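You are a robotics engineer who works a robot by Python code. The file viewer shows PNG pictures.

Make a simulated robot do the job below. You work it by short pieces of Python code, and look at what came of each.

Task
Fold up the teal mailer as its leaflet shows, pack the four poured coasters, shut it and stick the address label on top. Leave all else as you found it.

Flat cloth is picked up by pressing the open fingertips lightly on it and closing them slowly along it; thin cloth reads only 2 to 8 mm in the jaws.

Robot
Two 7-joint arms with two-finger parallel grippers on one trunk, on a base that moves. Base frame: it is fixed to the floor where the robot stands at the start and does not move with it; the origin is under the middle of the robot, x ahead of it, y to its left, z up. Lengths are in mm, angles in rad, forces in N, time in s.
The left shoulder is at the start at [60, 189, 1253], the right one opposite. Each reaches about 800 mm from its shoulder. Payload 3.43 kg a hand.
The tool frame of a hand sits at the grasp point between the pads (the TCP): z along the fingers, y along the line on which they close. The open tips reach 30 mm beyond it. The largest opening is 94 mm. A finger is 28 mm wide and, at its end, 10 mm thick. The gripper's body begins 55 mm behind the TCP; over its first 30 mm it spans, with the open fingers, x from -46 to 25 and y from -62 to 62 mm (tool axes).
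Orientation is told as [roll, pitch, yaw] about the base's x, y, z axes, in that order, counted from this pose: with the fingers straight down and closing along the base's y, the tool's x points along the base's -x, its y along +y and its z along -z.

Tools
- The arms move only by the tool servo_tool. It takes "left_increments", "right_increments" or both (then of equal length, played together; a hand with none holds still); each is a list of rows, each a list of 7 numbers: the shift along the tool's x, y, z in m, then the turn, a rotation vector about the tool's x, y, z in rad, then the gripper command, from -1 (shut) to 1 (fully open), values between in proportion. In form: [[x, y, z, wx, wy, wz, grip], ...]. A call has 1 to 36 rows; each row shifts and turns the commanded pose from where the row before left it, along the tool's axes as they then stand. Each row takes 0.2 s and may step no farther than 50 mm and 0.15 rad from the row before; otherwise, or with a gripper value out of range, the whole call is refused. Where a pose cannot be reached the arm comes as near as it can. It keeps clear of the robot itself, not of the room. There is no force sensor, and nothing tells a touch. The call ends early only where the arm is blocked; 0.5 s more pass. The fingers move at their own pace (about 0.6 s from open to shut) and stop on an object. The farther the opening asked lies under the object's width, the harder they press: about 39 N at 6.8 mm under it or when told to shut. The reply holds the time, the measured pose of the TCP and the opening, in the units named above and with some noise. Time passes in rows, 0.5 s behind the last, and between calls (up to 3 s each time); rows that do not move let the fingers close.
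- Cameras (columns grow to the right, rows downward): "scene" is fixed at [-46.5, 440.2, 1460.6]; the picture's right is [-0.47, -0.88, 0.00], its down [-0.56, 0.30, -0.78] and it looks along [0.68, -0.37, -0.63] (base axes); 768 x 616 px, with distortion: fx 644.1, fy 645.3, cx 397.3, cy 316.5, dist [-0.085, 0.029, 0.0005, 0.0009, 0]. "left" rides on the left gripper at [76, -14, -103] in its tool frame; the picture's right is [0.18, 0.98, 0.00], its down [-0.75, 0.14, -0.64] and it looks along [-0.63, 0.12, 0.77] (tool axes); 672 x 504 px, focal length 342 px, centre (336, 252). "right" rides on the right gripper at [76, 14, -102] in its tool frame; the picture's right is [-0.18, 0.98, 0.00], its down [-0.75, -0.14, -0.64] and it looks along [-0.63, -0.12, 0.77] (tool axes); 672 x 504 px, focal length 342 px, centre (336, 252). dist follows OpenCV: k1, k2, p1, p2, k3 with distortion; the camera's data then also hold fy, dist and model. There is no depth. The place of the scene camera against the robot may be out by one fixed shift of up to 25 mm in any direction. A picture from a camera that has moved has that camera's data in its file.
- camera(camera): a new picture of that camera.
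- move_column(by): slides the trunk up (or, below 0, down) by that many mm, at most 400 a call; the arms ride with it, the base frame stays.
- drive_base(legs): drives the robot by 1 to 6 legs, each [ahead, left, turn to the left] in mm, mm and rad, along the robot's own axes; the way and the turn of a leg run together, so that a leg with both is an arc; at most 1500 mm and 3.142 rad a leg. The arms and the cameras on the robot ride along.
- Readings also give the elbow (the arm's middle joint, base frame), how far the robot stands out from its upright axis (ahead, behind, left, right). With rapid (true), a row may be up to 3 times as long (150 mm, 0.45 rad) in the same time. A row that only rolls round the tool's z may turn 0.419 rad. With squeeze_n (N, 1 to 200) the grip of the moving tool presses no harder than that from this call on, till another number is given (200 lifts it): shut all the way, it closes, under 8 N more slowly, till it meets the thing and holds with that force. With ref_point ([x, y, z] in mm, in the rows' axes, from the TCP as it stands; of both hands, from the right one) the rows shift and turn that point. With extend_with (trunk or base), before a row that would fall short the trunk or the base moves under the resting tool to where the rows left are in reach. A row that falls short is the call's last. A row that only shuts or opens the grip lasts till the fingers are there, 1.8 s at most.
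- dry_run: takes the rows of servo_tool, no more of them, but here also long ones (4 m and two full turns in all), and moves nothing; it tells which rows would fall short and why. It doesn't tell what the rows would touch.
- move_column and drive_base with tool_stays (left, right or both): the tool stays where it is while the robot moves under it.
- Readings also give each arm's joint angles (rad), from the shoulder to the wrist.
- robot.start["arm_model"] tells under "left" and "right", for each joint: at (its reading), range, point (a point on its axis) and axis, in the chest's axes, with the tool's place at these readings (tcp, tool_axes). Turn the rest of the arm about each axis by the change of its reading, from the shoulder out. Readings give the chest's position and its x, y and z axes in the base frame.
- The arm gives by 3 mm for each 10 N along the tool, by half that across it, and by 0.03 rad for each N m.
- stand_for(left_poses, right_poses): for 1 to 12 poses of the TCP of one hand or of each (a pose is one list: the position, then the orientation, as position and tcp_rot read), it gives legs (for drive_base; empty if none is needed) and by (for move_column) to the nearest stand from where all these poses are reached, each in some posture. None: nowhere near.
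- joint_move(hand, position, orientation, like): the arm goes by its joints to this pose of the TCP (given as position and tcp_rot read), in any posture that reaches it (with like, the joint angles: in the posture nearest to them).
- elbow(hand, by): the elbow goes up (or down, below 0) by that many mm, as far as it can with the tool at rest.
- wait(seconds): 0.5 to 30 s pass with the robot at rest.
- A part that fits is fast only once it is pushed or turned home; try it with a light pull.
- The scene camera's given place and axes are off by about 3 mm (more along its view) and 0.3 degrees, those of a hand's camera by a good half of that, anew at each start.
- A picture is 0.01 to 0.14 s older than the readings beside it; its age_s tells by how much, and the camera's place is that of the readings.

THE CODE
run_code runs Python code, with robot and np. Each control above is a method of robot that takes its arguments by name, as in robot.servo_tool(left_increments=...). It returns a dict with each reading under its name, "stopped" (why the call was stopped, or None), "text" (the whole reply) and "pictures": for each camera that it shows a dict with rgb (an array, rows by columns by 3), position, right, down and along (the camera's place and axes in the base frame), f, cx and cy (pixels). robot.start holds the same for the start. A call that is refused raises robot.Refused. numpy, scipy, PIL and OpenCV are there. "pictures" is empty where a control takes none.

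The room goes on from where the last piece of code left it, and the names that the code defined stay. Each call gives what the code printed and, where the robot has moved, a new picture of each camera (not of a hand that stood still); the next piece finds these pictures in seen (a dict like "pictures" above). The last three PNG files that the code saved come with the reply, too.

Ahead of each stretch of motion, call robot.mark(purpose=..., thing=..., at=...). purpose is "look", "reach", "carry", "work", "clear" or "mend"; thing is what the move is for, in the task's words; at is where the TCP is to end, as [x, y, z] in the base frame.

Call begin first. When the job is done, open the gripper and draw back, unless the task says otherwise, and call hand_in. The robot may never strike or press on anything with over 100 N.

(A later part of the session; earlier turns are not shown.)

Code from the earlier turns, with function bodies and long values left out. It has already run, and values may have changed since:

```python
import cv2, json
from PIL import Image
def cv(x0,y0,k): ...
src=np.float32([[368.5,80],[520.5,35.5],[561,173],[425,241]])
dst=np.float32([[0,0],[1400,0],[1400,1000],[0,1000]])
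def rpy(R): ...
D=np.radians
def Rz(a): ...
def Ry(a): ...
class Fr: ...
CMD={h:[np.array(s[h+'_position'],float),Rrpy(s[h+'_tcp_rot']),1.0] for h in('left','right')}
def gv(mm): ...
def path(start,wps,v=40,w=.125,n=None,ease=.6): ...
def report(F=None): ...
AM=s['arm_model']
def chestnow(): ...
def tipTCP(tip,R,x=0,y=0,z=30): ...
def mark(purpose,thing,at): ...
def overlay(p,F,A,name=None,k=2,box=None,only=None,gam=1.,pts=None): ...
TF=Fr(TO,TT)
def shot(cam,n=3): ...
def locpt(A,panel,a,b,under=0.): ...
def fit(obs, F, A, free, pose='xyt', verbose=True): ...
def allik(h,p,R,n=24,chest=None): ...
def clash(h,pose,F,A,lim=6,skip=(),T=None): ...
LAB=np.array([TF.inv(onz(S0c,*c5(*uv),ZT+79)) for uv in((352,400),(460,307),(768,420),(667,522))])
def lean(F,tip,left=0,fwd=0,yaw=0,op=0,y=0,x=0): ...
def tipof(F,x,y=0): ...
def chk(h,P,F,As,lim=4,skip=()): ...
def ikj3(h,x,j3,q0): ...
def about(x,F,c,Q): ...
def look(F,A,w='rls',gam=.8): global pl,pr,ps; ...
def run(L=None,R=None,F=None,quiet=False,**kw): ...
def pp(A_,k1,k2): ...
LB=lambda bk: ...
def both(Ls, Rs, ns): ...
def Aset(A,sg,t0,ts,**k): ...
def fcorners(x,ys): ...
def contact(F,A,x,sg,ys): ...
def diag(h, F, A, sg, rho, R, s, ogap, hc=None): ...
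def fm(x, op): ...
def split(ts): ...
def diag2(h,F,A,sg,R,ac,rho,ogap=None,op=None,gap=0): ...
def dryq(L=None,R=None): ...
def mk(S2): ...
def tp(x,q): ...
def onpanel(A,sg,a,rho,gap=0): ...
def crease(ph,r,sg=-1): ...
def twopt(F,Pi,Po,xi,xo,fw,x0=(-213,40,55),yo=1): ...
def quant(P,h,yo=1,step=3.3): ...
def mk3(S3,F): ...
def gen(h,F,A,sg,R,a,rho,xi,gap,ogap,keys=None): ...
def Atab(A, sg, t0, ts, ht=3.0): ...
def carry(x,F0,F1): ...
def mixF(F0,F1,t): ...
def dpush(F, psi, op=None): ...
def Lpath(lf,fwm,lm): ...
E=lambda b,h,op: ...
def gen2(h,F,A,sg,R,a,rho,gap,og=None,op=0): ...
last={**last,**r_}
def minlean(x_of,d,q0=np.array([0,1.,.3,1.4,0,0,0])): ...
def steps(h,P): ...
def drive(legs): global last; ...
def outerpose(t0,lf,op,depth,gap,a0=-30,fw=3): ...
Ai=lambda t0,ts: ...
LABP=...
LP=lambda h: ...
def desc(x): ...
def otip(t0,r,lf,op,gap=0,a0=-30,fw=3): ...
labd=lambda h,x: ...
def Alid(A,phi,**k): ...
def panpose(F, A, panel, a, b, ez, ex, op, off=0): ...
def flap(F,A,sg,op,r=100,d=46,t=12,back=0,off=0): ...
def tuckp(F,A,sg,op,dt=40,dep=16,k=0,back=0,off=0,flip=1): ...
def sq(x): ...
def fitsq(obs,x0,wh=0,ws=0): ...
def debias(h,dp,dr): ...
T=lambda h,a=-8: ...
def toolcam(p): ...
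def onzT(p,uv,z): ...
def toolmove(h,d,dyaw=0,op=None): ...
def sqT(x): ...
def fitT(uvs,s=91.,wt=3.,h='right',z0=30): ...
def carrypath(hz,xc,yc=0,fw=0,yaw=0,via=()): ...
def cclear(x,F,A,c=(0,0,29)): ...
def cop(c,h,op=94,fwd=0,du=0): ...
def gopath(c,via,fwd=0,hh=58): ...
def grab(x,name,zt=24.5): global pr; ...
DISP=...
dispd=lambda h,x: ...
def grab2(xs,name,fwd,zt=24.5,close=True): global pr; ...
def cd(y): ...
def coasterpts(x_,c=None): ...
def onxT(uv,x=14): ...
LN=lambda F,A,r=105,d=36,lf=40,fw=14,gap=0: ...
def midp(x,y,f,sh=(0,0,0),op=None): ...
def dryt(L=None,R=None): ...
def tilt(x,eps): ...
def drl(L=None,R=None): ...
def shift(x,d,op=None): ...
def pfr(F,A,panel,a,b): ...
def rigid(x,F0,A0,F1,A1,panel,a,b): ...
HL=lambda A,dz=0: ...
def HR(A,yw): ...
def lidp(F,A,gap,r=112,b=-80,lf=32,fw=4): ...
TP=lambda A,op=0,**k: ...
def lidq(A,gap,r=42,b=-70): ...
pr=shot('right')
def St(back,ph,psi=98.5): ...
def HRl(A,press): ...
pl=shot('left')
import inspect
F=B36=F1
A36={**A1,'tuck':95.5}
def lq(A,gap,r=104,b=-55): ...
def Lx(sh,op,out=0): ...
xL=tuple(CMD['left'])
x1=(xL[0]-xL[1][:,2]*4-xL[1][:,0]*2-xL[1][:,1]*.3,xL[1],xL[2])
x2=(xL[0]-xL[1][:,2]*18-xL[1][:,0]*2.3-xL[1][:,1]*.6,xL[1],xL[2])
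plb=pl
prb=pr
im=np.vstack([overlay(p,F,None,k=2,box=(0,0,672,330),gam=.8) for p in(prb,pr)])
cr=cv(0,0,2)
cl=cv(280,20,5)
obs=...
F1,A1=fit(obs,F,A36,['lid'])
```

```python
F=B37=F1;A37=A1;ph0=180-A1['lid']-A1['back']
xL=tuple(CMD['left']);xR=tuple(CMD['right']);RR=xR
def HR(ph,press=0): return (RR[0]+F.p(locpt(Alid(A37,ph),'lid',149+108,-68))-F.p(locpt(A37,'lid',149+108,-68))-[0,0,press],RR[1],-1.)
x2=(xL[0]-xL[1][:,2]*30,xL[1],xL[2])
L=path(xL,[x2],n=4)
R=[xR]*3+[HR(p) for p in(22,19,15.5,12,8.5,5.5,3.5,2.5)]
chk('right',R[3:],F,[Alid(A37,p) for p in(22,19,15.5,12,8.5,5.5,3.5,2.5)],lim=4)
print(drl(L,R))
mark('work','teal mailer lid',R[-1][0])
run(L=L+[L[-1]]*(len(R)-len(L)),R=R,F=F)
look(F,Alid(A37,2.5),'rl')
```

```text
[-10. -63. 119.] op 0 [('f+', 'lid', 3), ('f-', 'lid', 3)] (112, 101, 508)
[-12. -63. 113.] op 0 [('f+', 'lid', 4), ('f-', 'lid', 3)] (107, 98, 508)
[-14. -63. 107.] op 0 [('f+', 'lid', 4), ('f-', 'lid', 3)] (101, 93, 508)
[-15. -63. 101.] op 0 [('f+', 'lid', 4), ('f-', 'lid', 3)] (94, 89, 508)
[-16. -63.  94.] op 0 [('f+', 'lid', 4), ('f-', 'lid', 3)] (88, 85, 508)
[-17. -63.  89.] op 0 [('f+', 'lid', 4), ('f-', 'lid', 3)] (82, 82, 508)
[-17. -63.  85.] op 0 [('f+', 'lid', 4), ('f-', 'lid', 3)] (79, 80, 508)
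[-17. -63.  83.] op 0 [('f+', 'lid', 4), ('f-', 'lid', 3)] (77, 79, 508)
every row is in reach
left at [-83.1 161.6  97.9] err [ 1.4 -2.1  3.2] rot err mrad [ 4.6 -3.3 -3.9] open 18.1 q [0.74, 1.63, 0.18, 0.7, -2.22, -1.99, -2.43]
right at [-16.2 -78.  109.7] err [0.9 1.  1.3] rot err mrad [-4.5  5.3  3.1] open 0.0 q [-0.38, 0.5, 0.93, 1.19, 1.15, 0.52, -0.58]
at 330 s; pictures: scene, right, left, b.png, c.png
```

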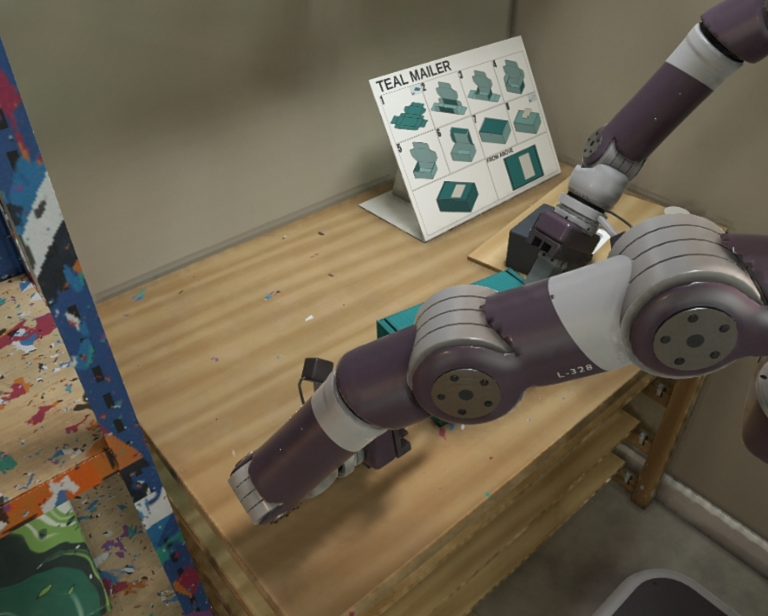

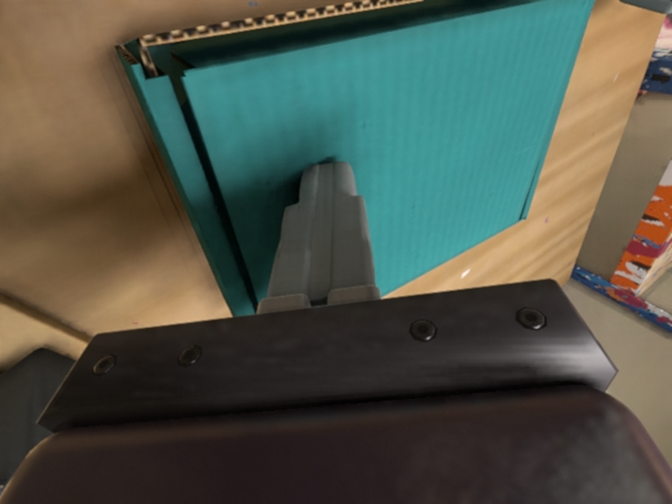

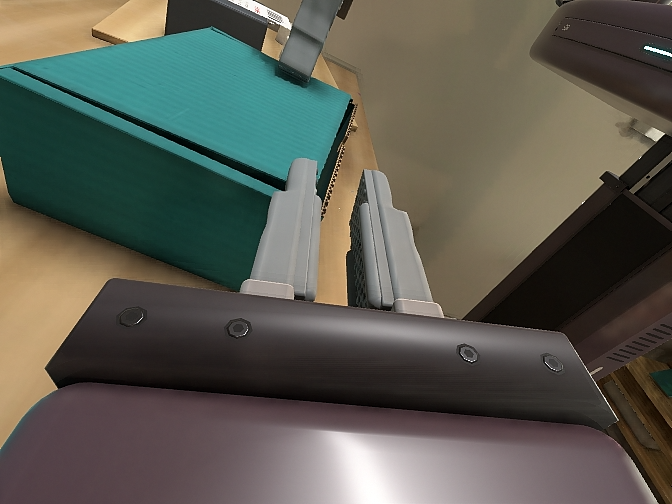

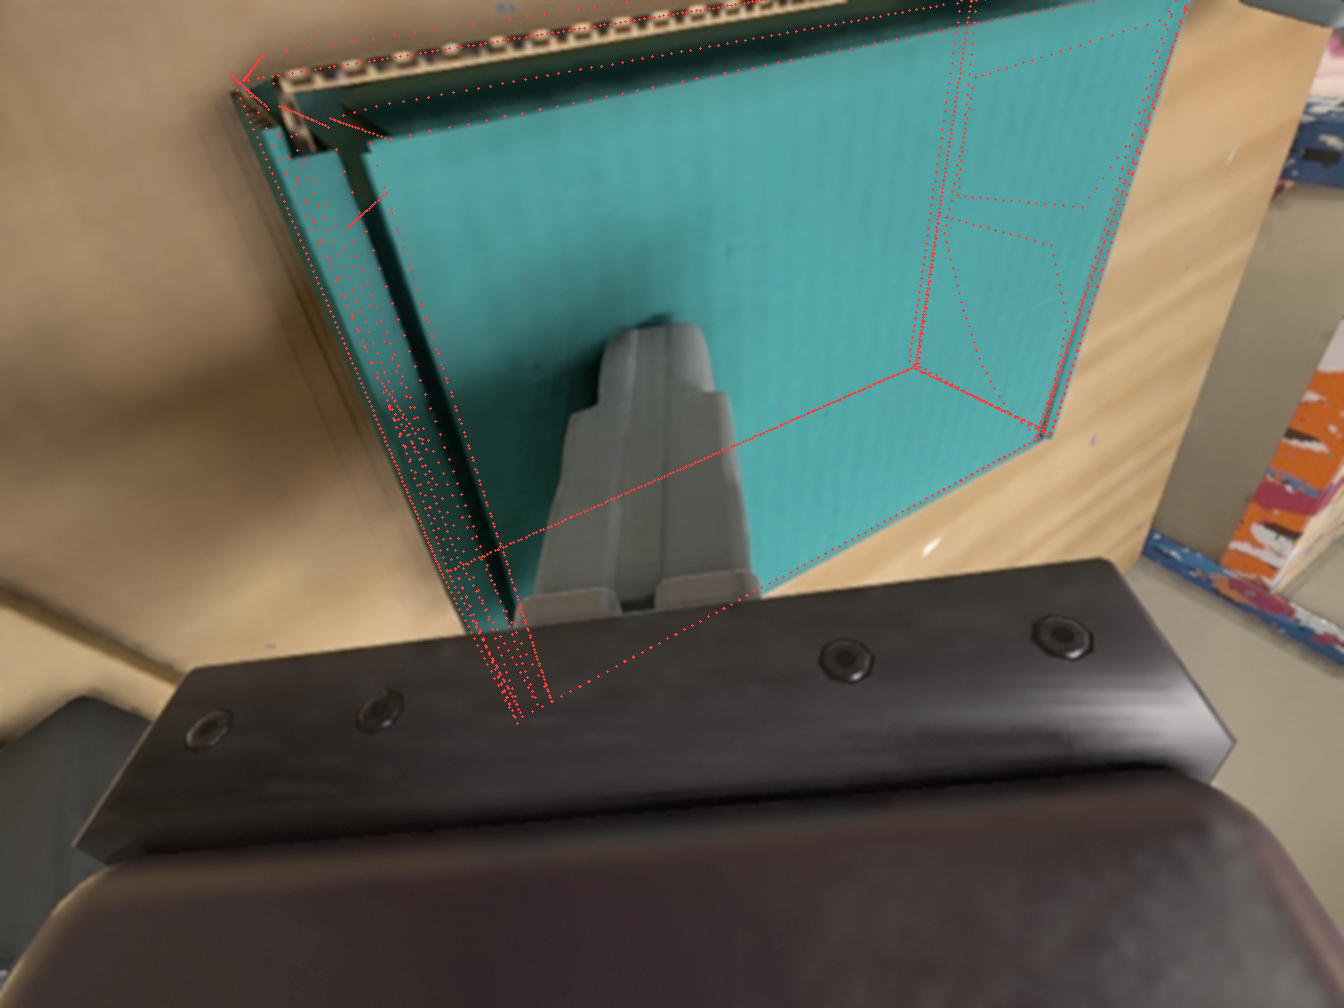

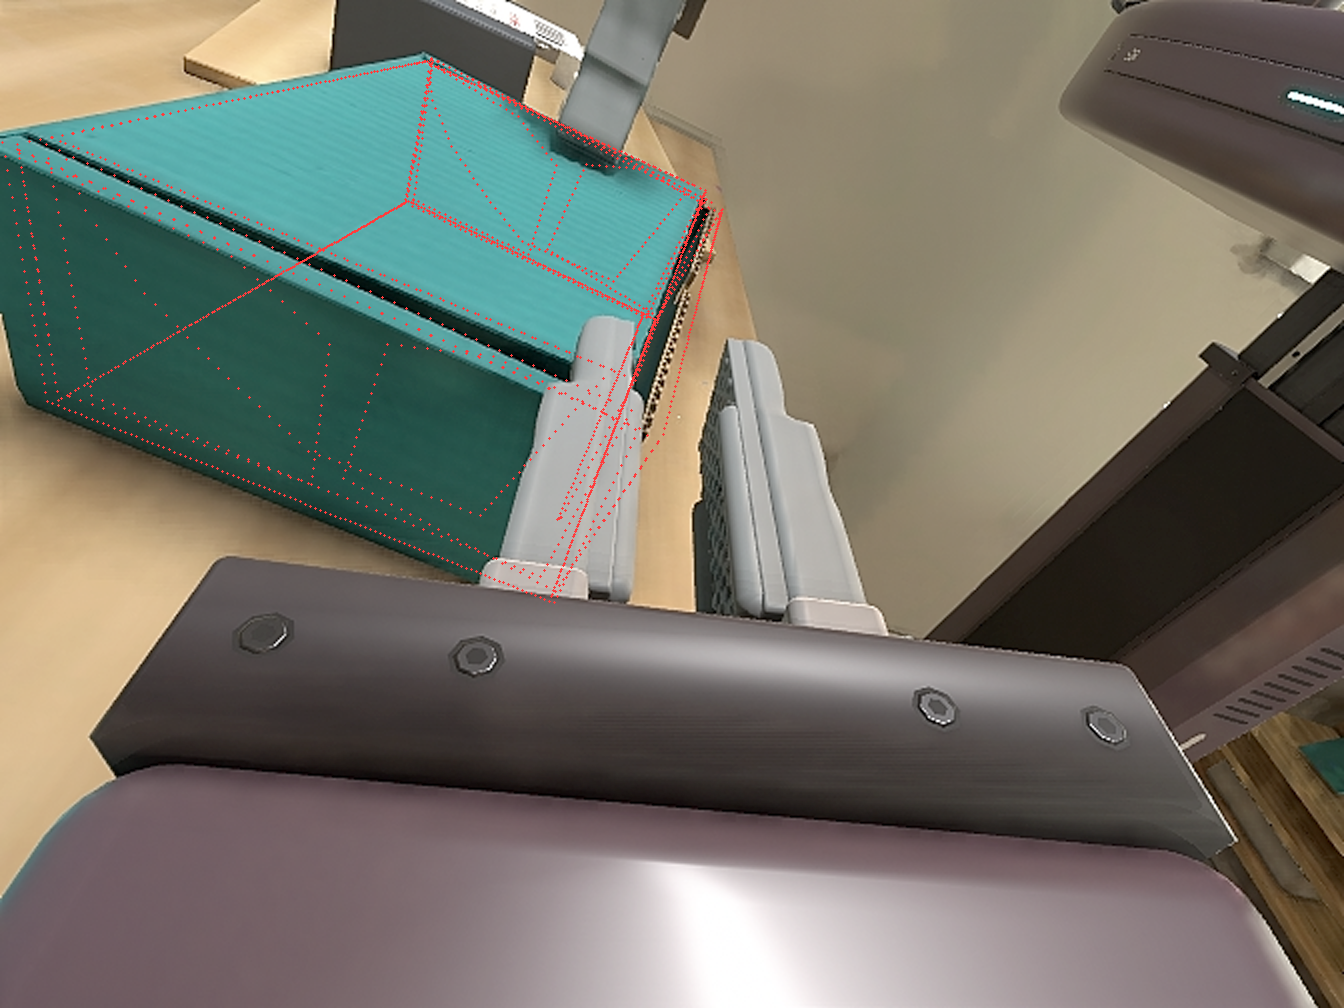

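```python
overlay(pr,F,None,'b.png',k=6,box=(100,0,300,150),gam=.6)
overlay(pl,F,None,'c.png',k=3.5,box=(0,10,380,300),gam=.6)
obs=[(pr,'outL',77.5,191,cr(1051,437)),(pr,'outR',-77.5,-191,cr(236,94)),(pr,'lid',297,-107,cr(368,143)),(pr,'rollR',-74,-198,cr(340,150)),(pr,'front',-149.5,-116,cr(282,79)),
(pl,'outL',77.5,118,cr(30,403)),(pl,'lid',149,107,cr(35,133)),(pl,'lid',297,-107,cr(702,205)),(pl,'outR',77.5,-191,cr(424,54))]
F1,A1=fit(obs,F,Alid(A37,2),['lid','front'])
print(TF.inv(F1.p(0,0,0)),np.degrees(F1.th-TF.th),A1['back'],180-A1['lid']-A1['back'])
overlay(pl,F1,A1,'a.png',k=3.5,box=(0,10,380,300),gam=.6,only=['lid','outL','rollL','front','outR'])
```

```text
shift [ 1.8  0.9 -0. ] rot [ 0.  -0.  -0.2] {'lid': np.float64(90.6), 'front': np.float64(85.2)} res [-0.2  0.2 22.6 12.1  0.4  0.4 -0.1 -7.2 -0.1  0.   3.4 -2.2  1.9 -0.1
 -3.  -0.2  1.8  1.2]
[ 177.1 -423.     0. ] -9.09857759644884 89.9843215842087 -0.6071238512127195
at 330 s; pictures: b.png, c.png, a.png
```

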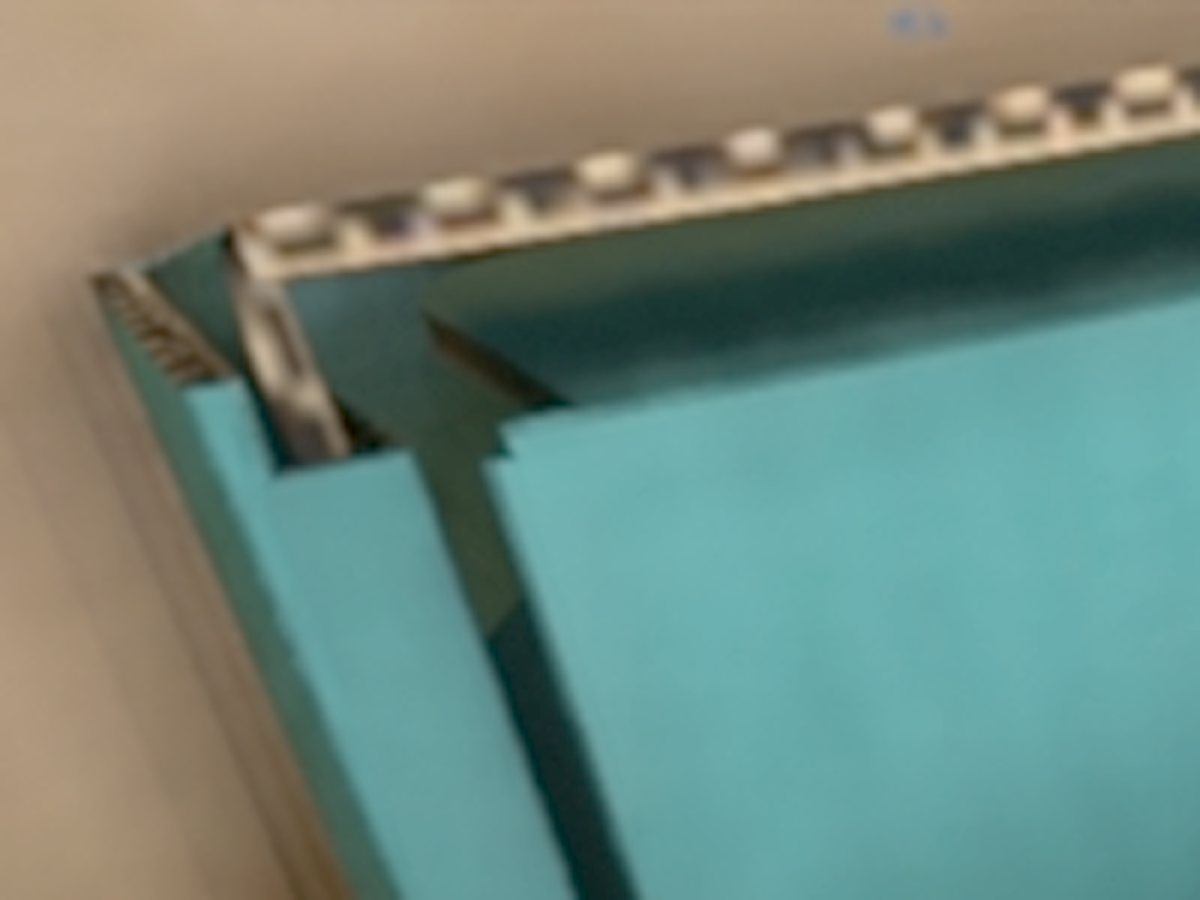

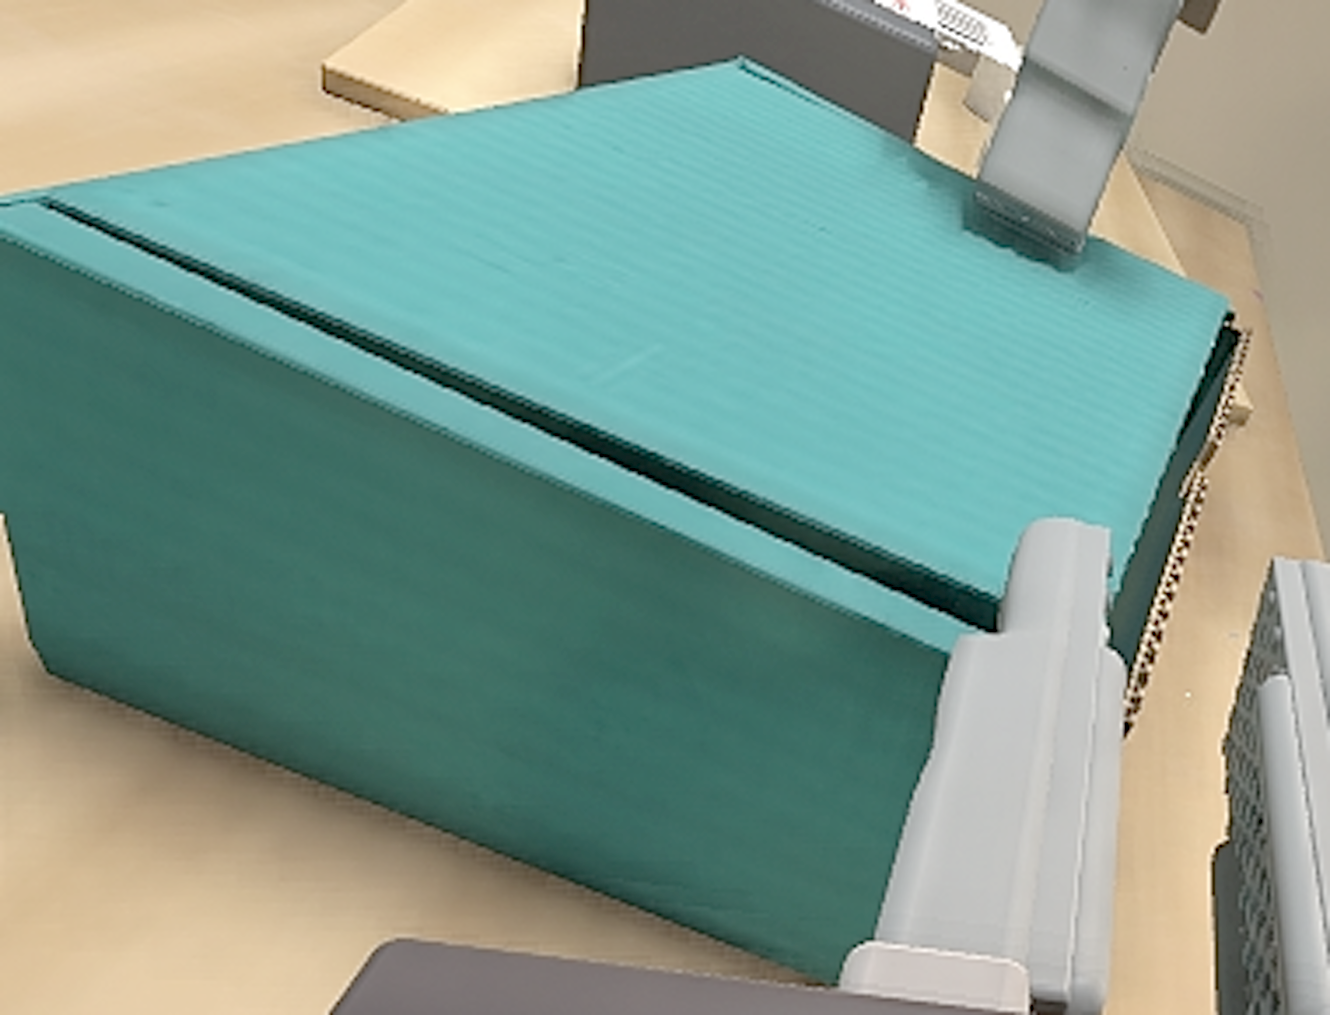

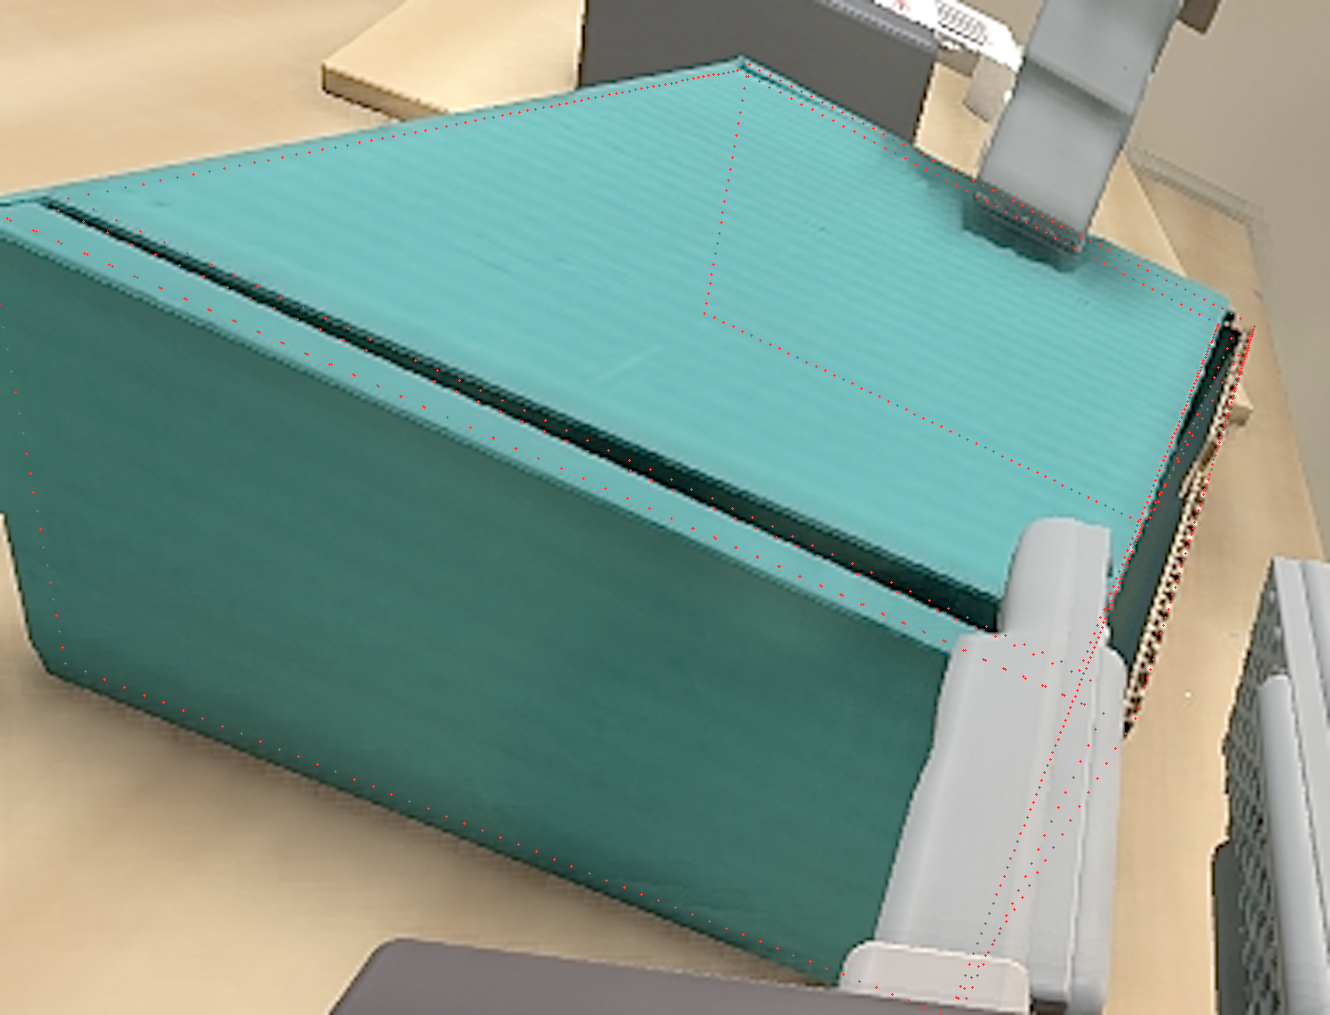

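```python
F=B38=F1;A38=Alid(A1,0)
xR=tuple(CMD['right'])
R=[shift(xR,(0,0,-3)),shift(xR,(0,0,-6)),shift(xR,(0,0,-7.5)),shift(xR,(0,0,-7.5))]
mark('work','teal mailer lid',R[-1][0])
run(R=R,F=F)
plb=shot('left');prb=shot('right')
xR2=tuple(CMD['right'])
R=path(xR2,[shift(xR2,(0,0,22))],n=4)
mark('clear','teal mailer lid',R[-1][0])
run(R=R,F=F)
look(F,A38,'r')
im=np.vstack([overlay(p,F,None,k=3,box=(0,10,380,220),gam=.6) for p in(plb,pl)]);Image.fromarray(im).save('a.png')
```

```text
left at [-85.5 160.4  97.9] err [ 1.4 -2.1  3.2] rot err mrad [ 4.6 -3.2 -3.9] open 18.1 q [0.74, 1.63, 0.18, 0.7, -2.22, -1.99, -2.43]
right at [-19.3 -79.  101.5] err [-0.6  0.9  0.6] rot err mrad [-2.4  3.4  1.2] open 0.0 q [-0.38, 0.51, 0.94, 1.18, 1.18, 0.52, -0.61]
left at [-85.3 160.4  97.8] err [ 1.6 -2.2  3.1] rot err mrad [ 4.4 -3.3 -4.9] open 18.1 q [0.74, 1.63, 0.18, 0.7, -2.22, -1.99, -2.43]
right at [-18.9 -77.3 123.6] err [-0.2  2.6  0.7] rot err mrad [-3.2  1.4  0.1] open 0.0 q [-0.38, 0.46, 0.91, 1.23, 1.13, 0.52, -0.56]
at 332 s; pictures: scene, right, b.png, a.png
```

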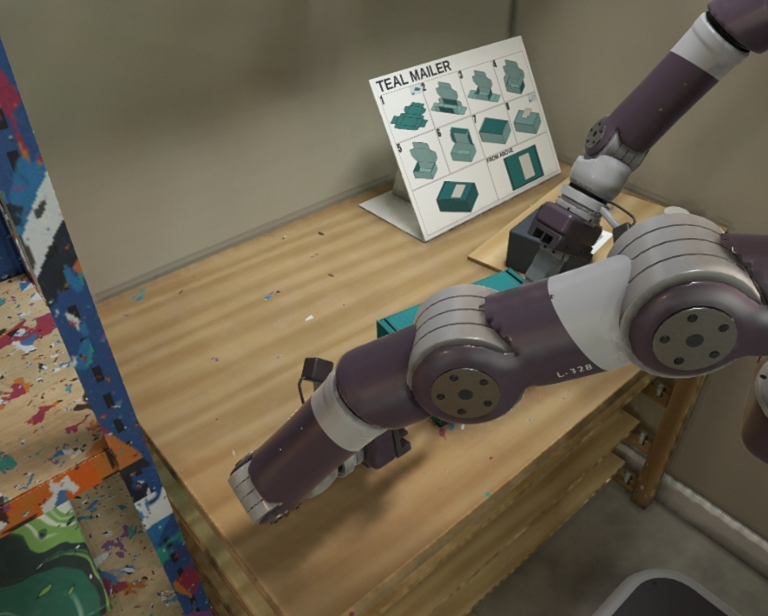

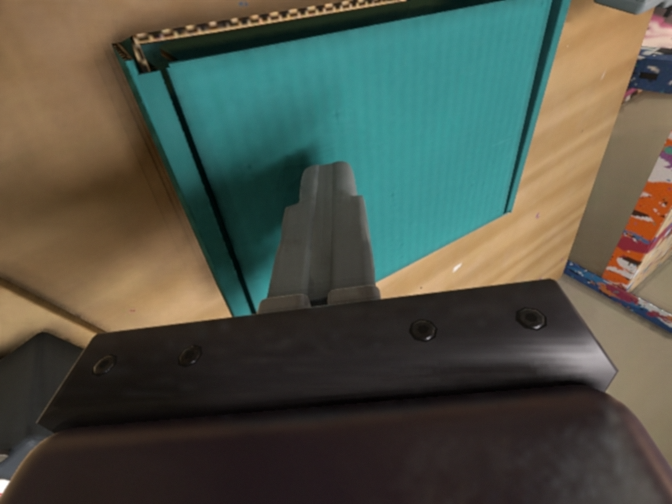

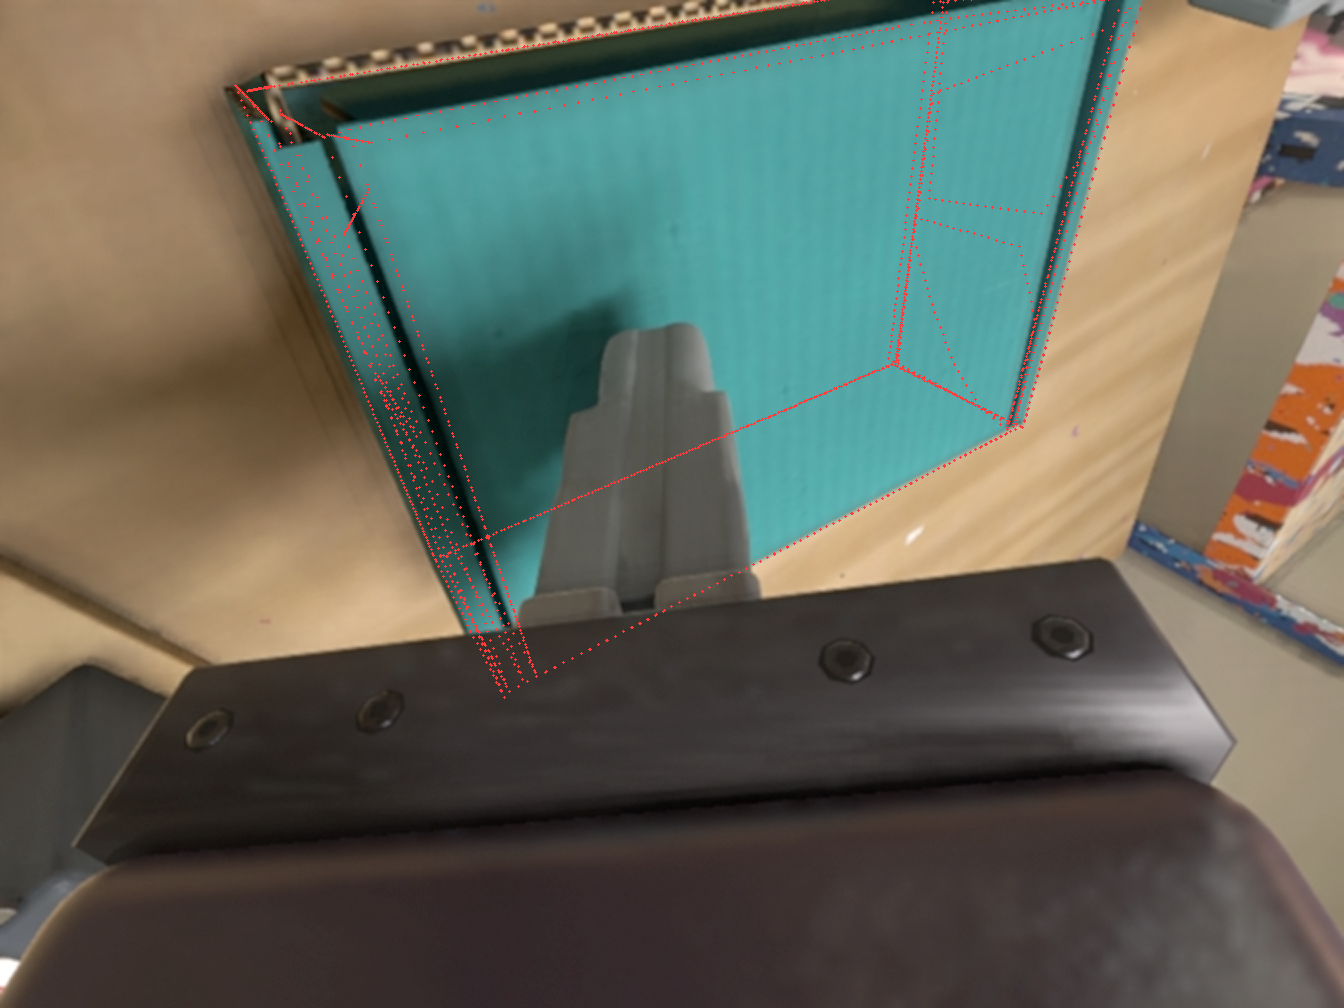

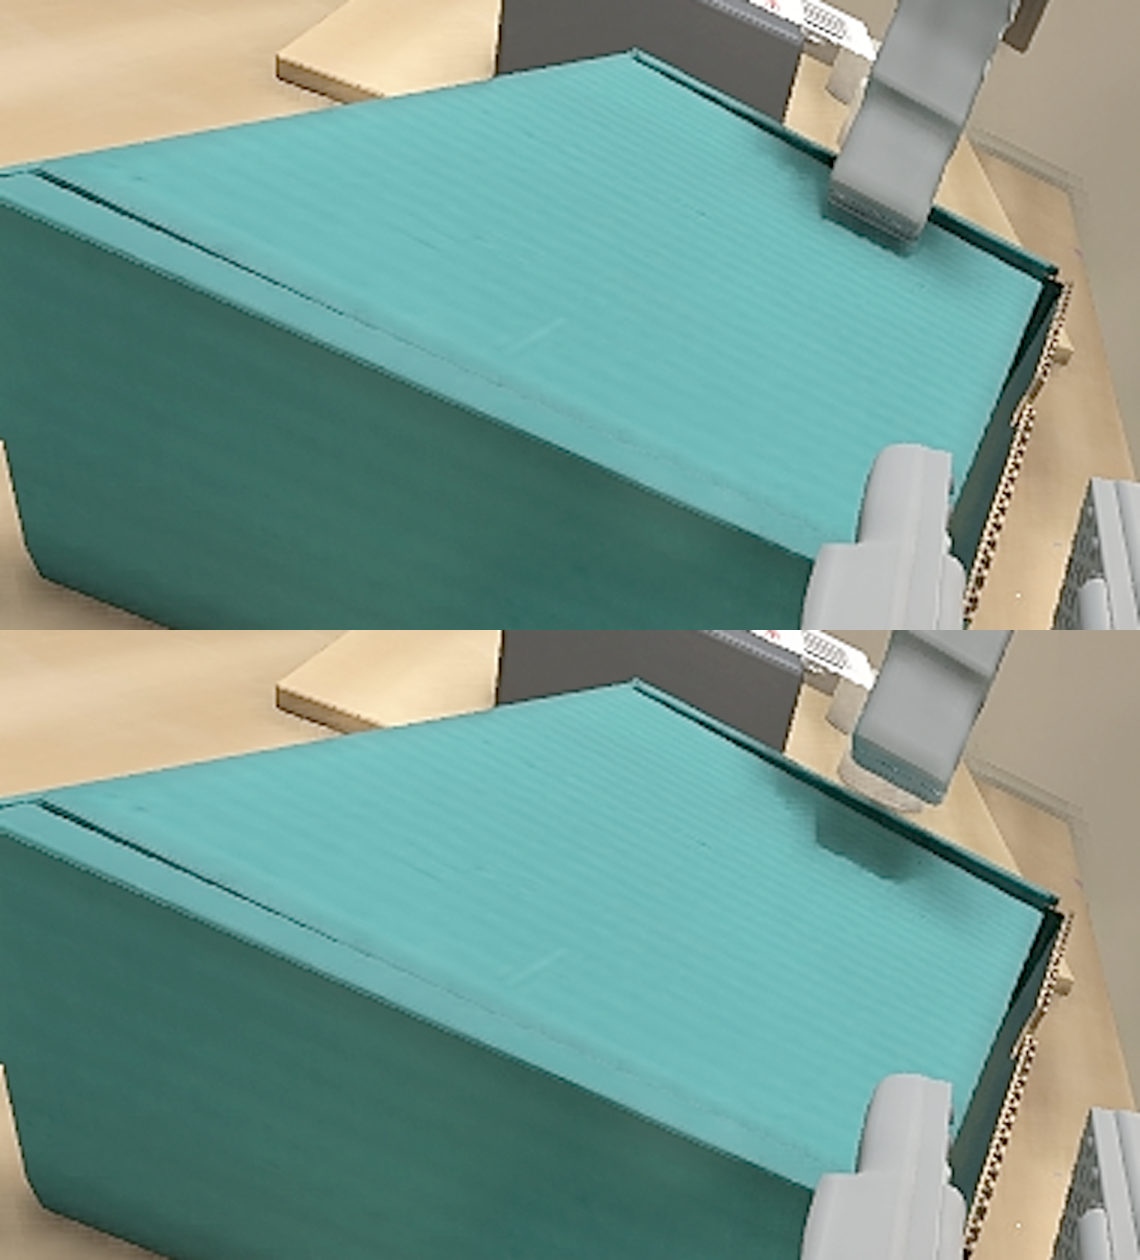

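```python
ps=shot('scene',10)
overlay(ps,F,None,'a.png',k=6,box=(360,30,580,250),gam=1.)
import os,glob
print(glob.glob('*.png'))
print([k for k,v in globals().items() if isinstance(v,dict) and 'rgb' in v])
print(LAB, np.array(LABP).shape, TF.inv(DISP).min(0),TF.inv(DISP).max(0))
```

```text
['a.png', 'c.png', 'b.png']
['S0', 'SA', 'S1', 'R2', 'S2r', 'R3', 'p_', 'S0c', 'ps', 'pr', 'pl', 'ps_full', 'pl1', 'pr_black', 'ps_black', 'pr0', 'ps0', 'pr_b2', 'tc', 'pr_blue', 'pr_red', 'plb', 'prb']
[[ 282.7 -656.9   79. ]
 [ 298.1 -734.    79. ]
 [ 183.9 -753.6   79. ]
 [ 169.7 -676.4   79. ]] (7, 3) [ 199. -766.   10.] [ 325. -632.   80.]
at 332 s; pictures: a.png
```

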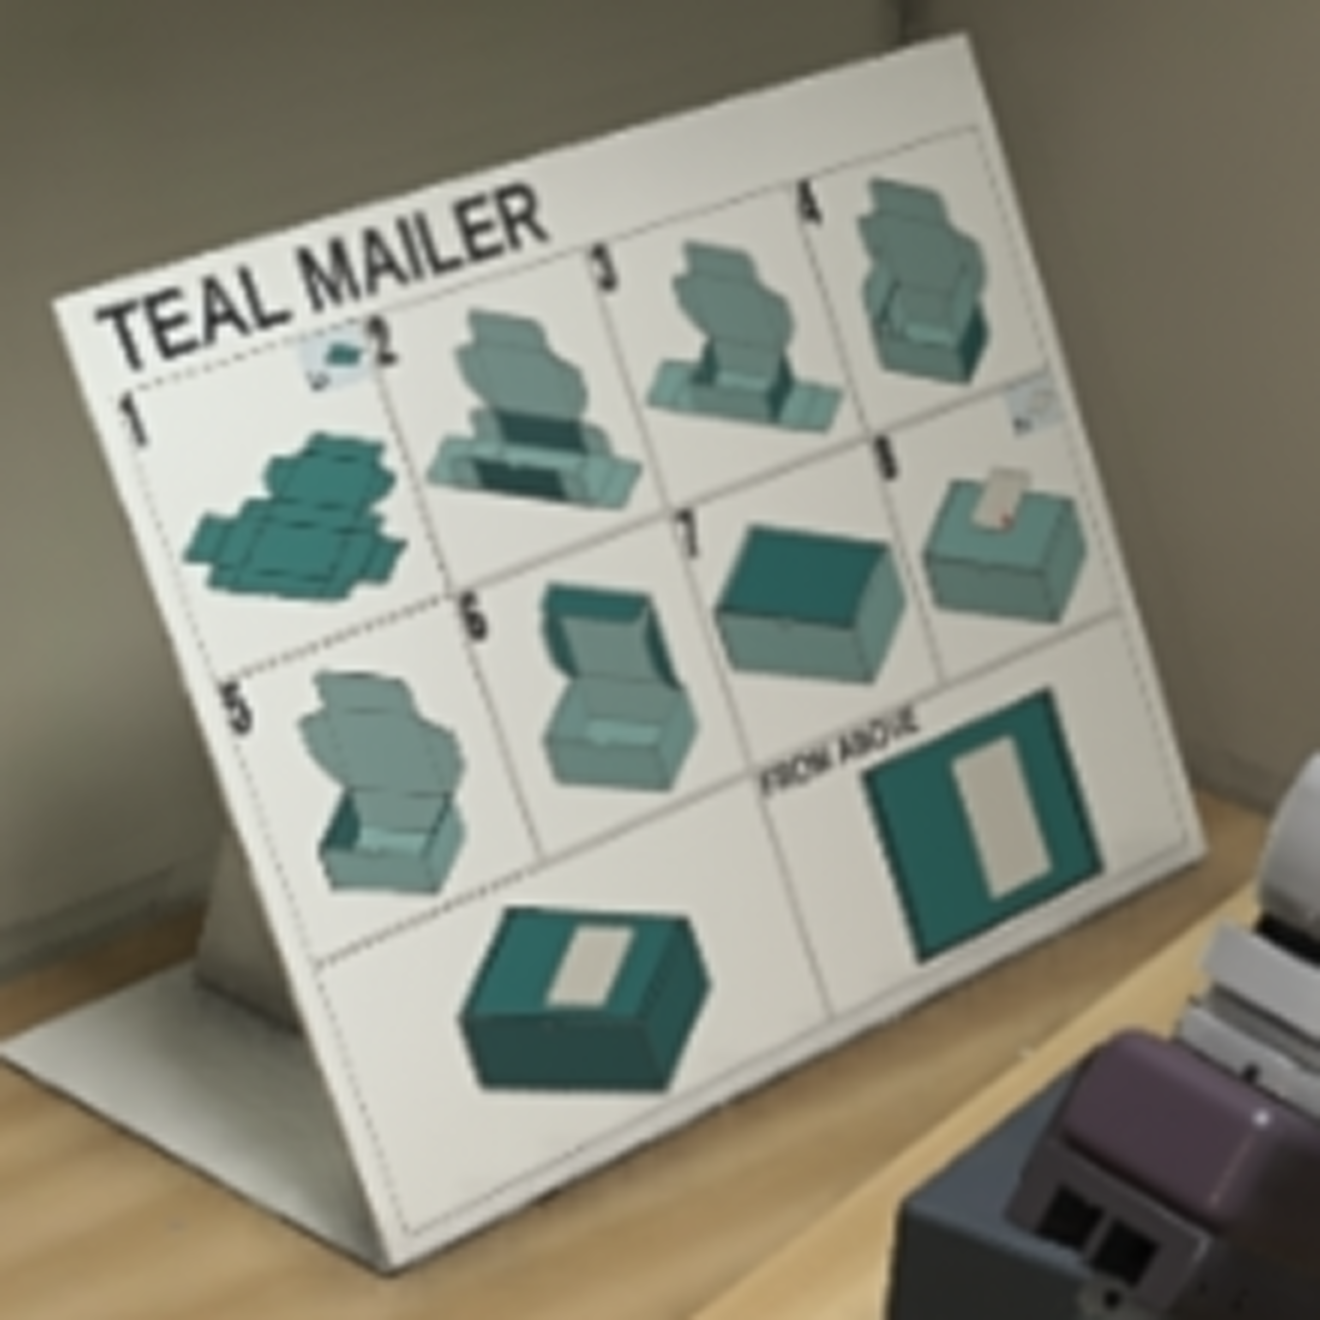

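```python
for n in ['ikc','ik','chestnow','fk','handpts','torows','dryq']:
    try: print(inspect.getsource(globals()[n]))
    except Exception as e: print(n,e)
for h in('right',):
    print({k:np.round(v,1).tolist() if k!='joints' else v for k,v in AM[h].items()})
print(TF.inv(np.array(last['chest position'])), last['chest axes'])
# leaflet homography
src=np.float32([(863,773),(1050,688),(1104,875),(920,963)]);dst=np.float32([(78,119),(78,-119),(-78,-119),(-78,119)])
H=cv2.getPerspectiveTransform(src,dst);print(cv2.perspectiveTransform(np.float32([[(950,760),(1011,737),(1053,872),(994,900)]]),H))
```

```text
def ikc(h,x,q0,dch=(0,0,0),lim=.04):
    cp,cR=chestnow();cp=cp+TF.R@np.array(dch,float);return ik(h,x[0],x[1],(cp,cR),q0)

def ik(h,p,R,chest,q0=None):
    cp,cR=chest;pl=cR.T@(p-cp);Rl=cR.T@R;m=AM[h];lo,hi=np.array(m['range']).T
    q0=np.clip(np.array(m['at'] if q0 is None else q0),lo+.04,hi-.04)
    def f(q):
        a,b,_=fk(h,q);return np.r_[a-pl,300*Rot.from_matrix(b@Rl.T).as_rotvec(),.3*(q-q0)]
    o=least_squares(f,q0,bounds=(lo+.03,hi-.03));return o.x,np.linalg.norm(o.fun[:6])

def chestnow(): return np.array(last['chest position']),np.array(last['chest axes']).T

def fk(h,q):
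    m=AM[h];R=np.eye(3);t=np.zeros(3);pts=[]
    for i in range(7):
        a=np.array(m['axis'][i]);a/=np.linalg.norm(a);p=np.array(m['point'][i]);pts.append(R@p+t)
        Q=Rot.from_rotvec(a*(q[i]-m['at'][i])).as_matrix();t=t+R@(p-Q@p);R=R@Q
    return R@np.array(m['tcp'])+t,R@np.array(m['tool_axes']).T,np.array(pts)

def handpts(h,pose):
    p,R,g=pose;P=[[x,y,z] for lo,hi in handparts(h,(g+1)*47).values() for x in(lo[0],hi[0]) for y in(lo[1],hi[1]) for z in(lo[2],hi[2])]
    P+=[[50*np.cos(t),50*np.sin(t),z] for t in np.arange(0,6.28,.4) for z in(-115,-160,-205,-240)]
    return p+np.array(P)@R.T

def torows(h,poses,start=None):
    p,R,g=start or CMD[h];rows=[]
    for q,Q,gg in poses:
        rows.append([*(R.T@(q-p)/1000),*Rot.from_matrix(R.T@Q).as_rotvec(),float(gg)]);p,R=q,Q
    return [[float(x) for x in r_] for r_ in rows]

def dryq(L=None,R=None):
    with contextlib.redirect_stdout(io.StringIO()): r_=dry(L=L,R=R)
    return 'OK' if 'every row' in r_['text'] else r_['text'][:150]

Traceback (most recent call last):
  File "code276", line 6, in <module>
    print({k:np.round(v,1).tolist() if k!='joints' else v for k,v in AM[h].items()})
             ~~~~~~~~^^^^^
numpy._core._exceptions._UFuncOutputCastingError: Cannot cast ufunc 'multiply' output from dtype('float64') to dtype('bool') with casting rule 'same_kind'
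at 332 s; pictures: none, as the robot has not moved
```

```python
print(AM['right'])
print(TF.inv(np.array(last['chest position'])), last['chest axes'])
src=np.float32([(863,773),(1050,688),(1104,875),(920,963)]);dst=np.float32([(78,119),(78,-119),(-78,-119),(-78,119)])
H=cv2.getPerspectiveTransform(src,dst);print(cv2.perspectiveTransform(np.float32([[(950,760),(1011,737),(1053,872),(994,900)]]),H))
FL=Fr(TF.p(LAB[:,0].mean(),LAB[:,1].mean(),0),TF.th+D(9.7))
print(FL.inv(TF.p(LAB)).round(1))
def fpose(Fx,a,b,h,dn=0,cam=1,op=0,yw=0):
    # hand pointing along +a, dn degrees below level, jaws upright, camera to the left (cam=1) or right (-1); a,b,h = tips
    R=Fx.R@Rz(D(yw))@Ry(D(dn))@np.array([[0,cam,0],[0,0,cam],[1,0,0]],float).T
    return (tipTCP(Fx.p(a,b,h),R),R,gv(op))
for cam in(1,-1):
    pk=fpose(FL,-57.5+14,0,79,0,cam);pc=fpose(F,-57.5+14,-20,95,12,cam)
    print(cam,np.linalg.det(pk[1]))
    for d in((0,0,0),(-120,0,0),(-120,80,0),(-150,100,-60)):
        cp,cR=chestnow();ch=(cp+TF.R@np.array(d,float),cR)
        print(d,'pick',allik('right',pk[0],pk[1],n=10,chest=ch),'\n    place',allik('right',pc[0],pc[1],n=10,chest=ch))
```

```text
{'at': [-0.06039, -0.05306, 0.71524, 2.15758, -0.00977, 0.31748, 0.06964], 'range': [[-2.25147, 2.25147], [-0.31416, 2.70526], [-0.45379, 1.65806], [0.03491, 2.56563], [-2.86234, 2.86234], [-2.00713, 0.95993], [-3.00197, 3.00197]], 'point': [[53.7, -183.6, -100.8], [53.2, -183.1, -0.8], [43.9, -182.9, 157.7], [168.1, -174.9, 262.2], [228.6, -171.6, 191.4], [287.7, -168.9, 17.2], [288.4, -169.4, -52.8]], 'axis': [[0.0054, -0.0045, -1.0], [-0.0603, 0.9982, -0.0049], [-0.0603, 0.9982, -0.0049], [-0.0603, 0.9982, -0.0049], [0.3208, 0.0148, -0.947], [-0.0696, 0.9975, -0.008], [0.0099, -0.0073, -0.9999]], 'slides': [False, False, False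, False, False, False, False], 'tcp': [289.7, -170.4, -187.8], 'tool_axes': [[-1.0, -0.0001, -0.0099], [0.0, 1.0, -0.0073], [0.0099, -0.0073, -0.9999]]}
[-300.8 -567.6  373.6] [[0.9749, 0.2227, -0.0018], [-0.2226, 0.9749, 0.0084], [0.0037, -0.0077, 1.0]]
[[[ 58.8  18.3]
  [ 55.3 -58.2]
  [-57.8 -61.2]
  [-57.8  15.2]]]
[[ 56.6  39.4  79. ]
 [ 58.7 -39.2  79. ]
 [-57.1 -39.3  79. ]
 [-58.2  39.2  79. ]]
1 0.9999999999999999
(0, 0, 0) pick [[0.01, 1.14, 0.85, 1.54, -0.2, -1.95, 1.49]] 
    place [[-1.16, 1.06, 0.6, 1.28, 1.37, -1.31, 1.37]]
(-120, 0, 0) pick [[0.01, 1.24, 0.59, 1.33, -0.18, -1.58, 1.56]] 
    place [[-0.91, 1.31, 0.24, 1.22, 1.17, -1.2, 1.22]]
(-120, 80, 0) pick [[0.25, 1.23, 0.61, 1.27, -0.42, -1.54, 1.58]] 
    place [[-0.78, 1.19, 0.34, 1.47, 0.98, -1.27, 1.44]]
(-150, 100, -60) pick [[0.28, 1.21, 0.3, 1.54, -0.45, -1.48, 1.61]] 
    place [[-0.69, 0.98, 0.39, 1.53, 0.91, -1.21, 1.38]]
-1 0.9999999999999999
(0, 0, 0) pick [[0.01, 1.2, 0.74, 1.62, -0.2, -1.98, -1.65]] 
    place [[-1.16, 1.27, 0.15, 1.59, 1.35, -1.33, -1.7]]
(-120, 0, 0) pick [[0.01, 1.31, 0.45, 1.43, -0.18, -1.61, -1.58]] 
    place [[-0.91, 1.37, 0.11, 1.31, 1.17, -1.2, -1.91]]
(-120, 80, 0) pick [[0.25, 1.28, 0.5, 1.35, -0.42, -1.56, -1.57]] 
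    place [[-0.78, 1.12, 0.47, 1.37, 0.98, -1.26, -1.73]]
(-150, 100, -60) pick [[0.28, 1.11, 0.49, 1.41, -0.45, -1.45, -1.52]] 
    place [[-0.69, 1.1, 0.15, 1.69, 0.9, -1.23, -1.74]]
at 332 s; pictures: none, as the robot has not moved
```

```python
P6=lambda x:[float(v) for v in list(x[0])+list(rpy(x[1]))]
Lp=lean(F,(35,-21,76),left=-30,fwd=15)
print(F.R.T@Lp[1], allik('left',Lp[0],Lp[1],n=12))
for cam in(1,-1):
    Rs=[fpose(FL,-57.5-25,0,79,0,cam),fpose(FL,-57.5+14,0,79,0,cam),fpose(FL,-57.5,0,130,5,cam),fpose(F,-57.5+14,-21,95,12,cam),fpose(F,-57.5-25,-21,103,12,cam)]
    print(cam,robot.stand_for(right_poses=[P6(x) for x in Rs],left_poses=[P6(Lp)]))
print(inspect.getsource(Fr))
```

```text
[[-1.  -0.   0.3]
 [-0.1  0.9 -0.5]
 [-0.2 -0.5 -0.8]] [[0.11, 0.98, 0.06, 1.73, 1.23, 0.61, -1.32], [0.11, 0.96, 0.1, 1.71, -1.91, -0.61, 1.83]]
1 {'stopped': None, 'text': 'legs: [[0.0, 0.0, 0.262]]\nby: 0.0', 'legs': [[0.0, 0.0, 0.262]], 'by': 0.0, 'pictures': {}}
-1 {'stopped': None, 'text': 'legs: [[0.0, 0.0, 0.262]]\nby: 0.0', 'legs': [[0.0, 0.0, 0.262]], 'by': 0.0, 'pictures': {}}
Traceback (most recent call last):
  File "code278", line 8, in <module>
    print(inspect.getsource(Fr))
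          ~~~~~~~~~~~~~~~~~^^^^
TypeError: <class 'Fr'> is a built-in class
at 332 s; pictures: scene
```

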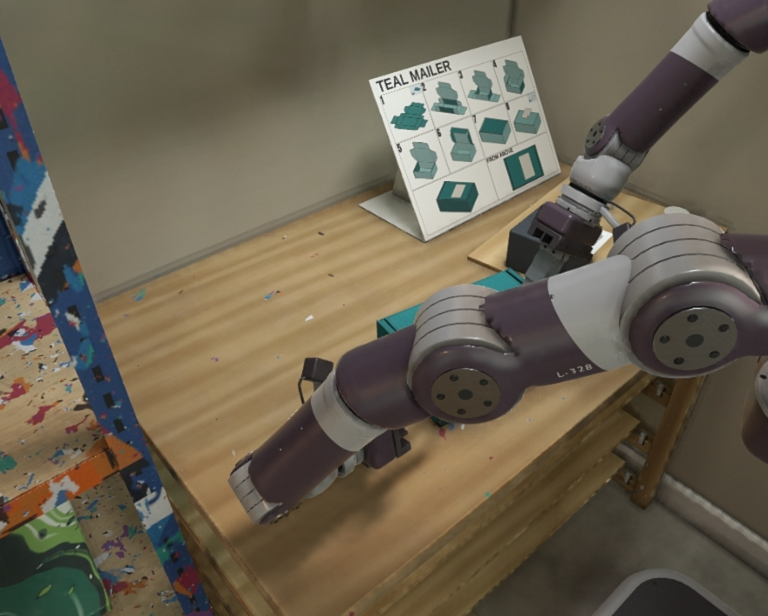

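```python
mark('reach','address label',CMD['right'][0]+TF.R@[-110,0,0])
Fa,Fb=drive([[-110,0,0]])
report(F)
ps=shot('scene',6);overlay(ps,F,Alid(A38,-1.7),'a.png',k=3,box=(330,160,700,470),gam=.8,pts=list(TF.p(LAB)),only=['lid','front','outL','outR'])
```

```text
None [  65.4 -231.7    0.2] [ -36.  -259.1    0.2]
left at [-191.3  143.6   97. ] err [-2.9  3.3  2.3] rot err mrad [ 4.5 -2.3  0.1] open 18.1 q [0.74, 1.63, 0.18, 0.7, -2.22, -1.99, -2.43]
right at [-123.9  -95.   121.7] err [-2.8  7.5 -1.2] rot err mrad [-4.4  3.3  5.1] open 0.0 q [-0.38, 0.46, 0.91, 1.23, 1.13, 0.52, -0.56]
at 334 s; pictures: scene, right, left, a.png
```

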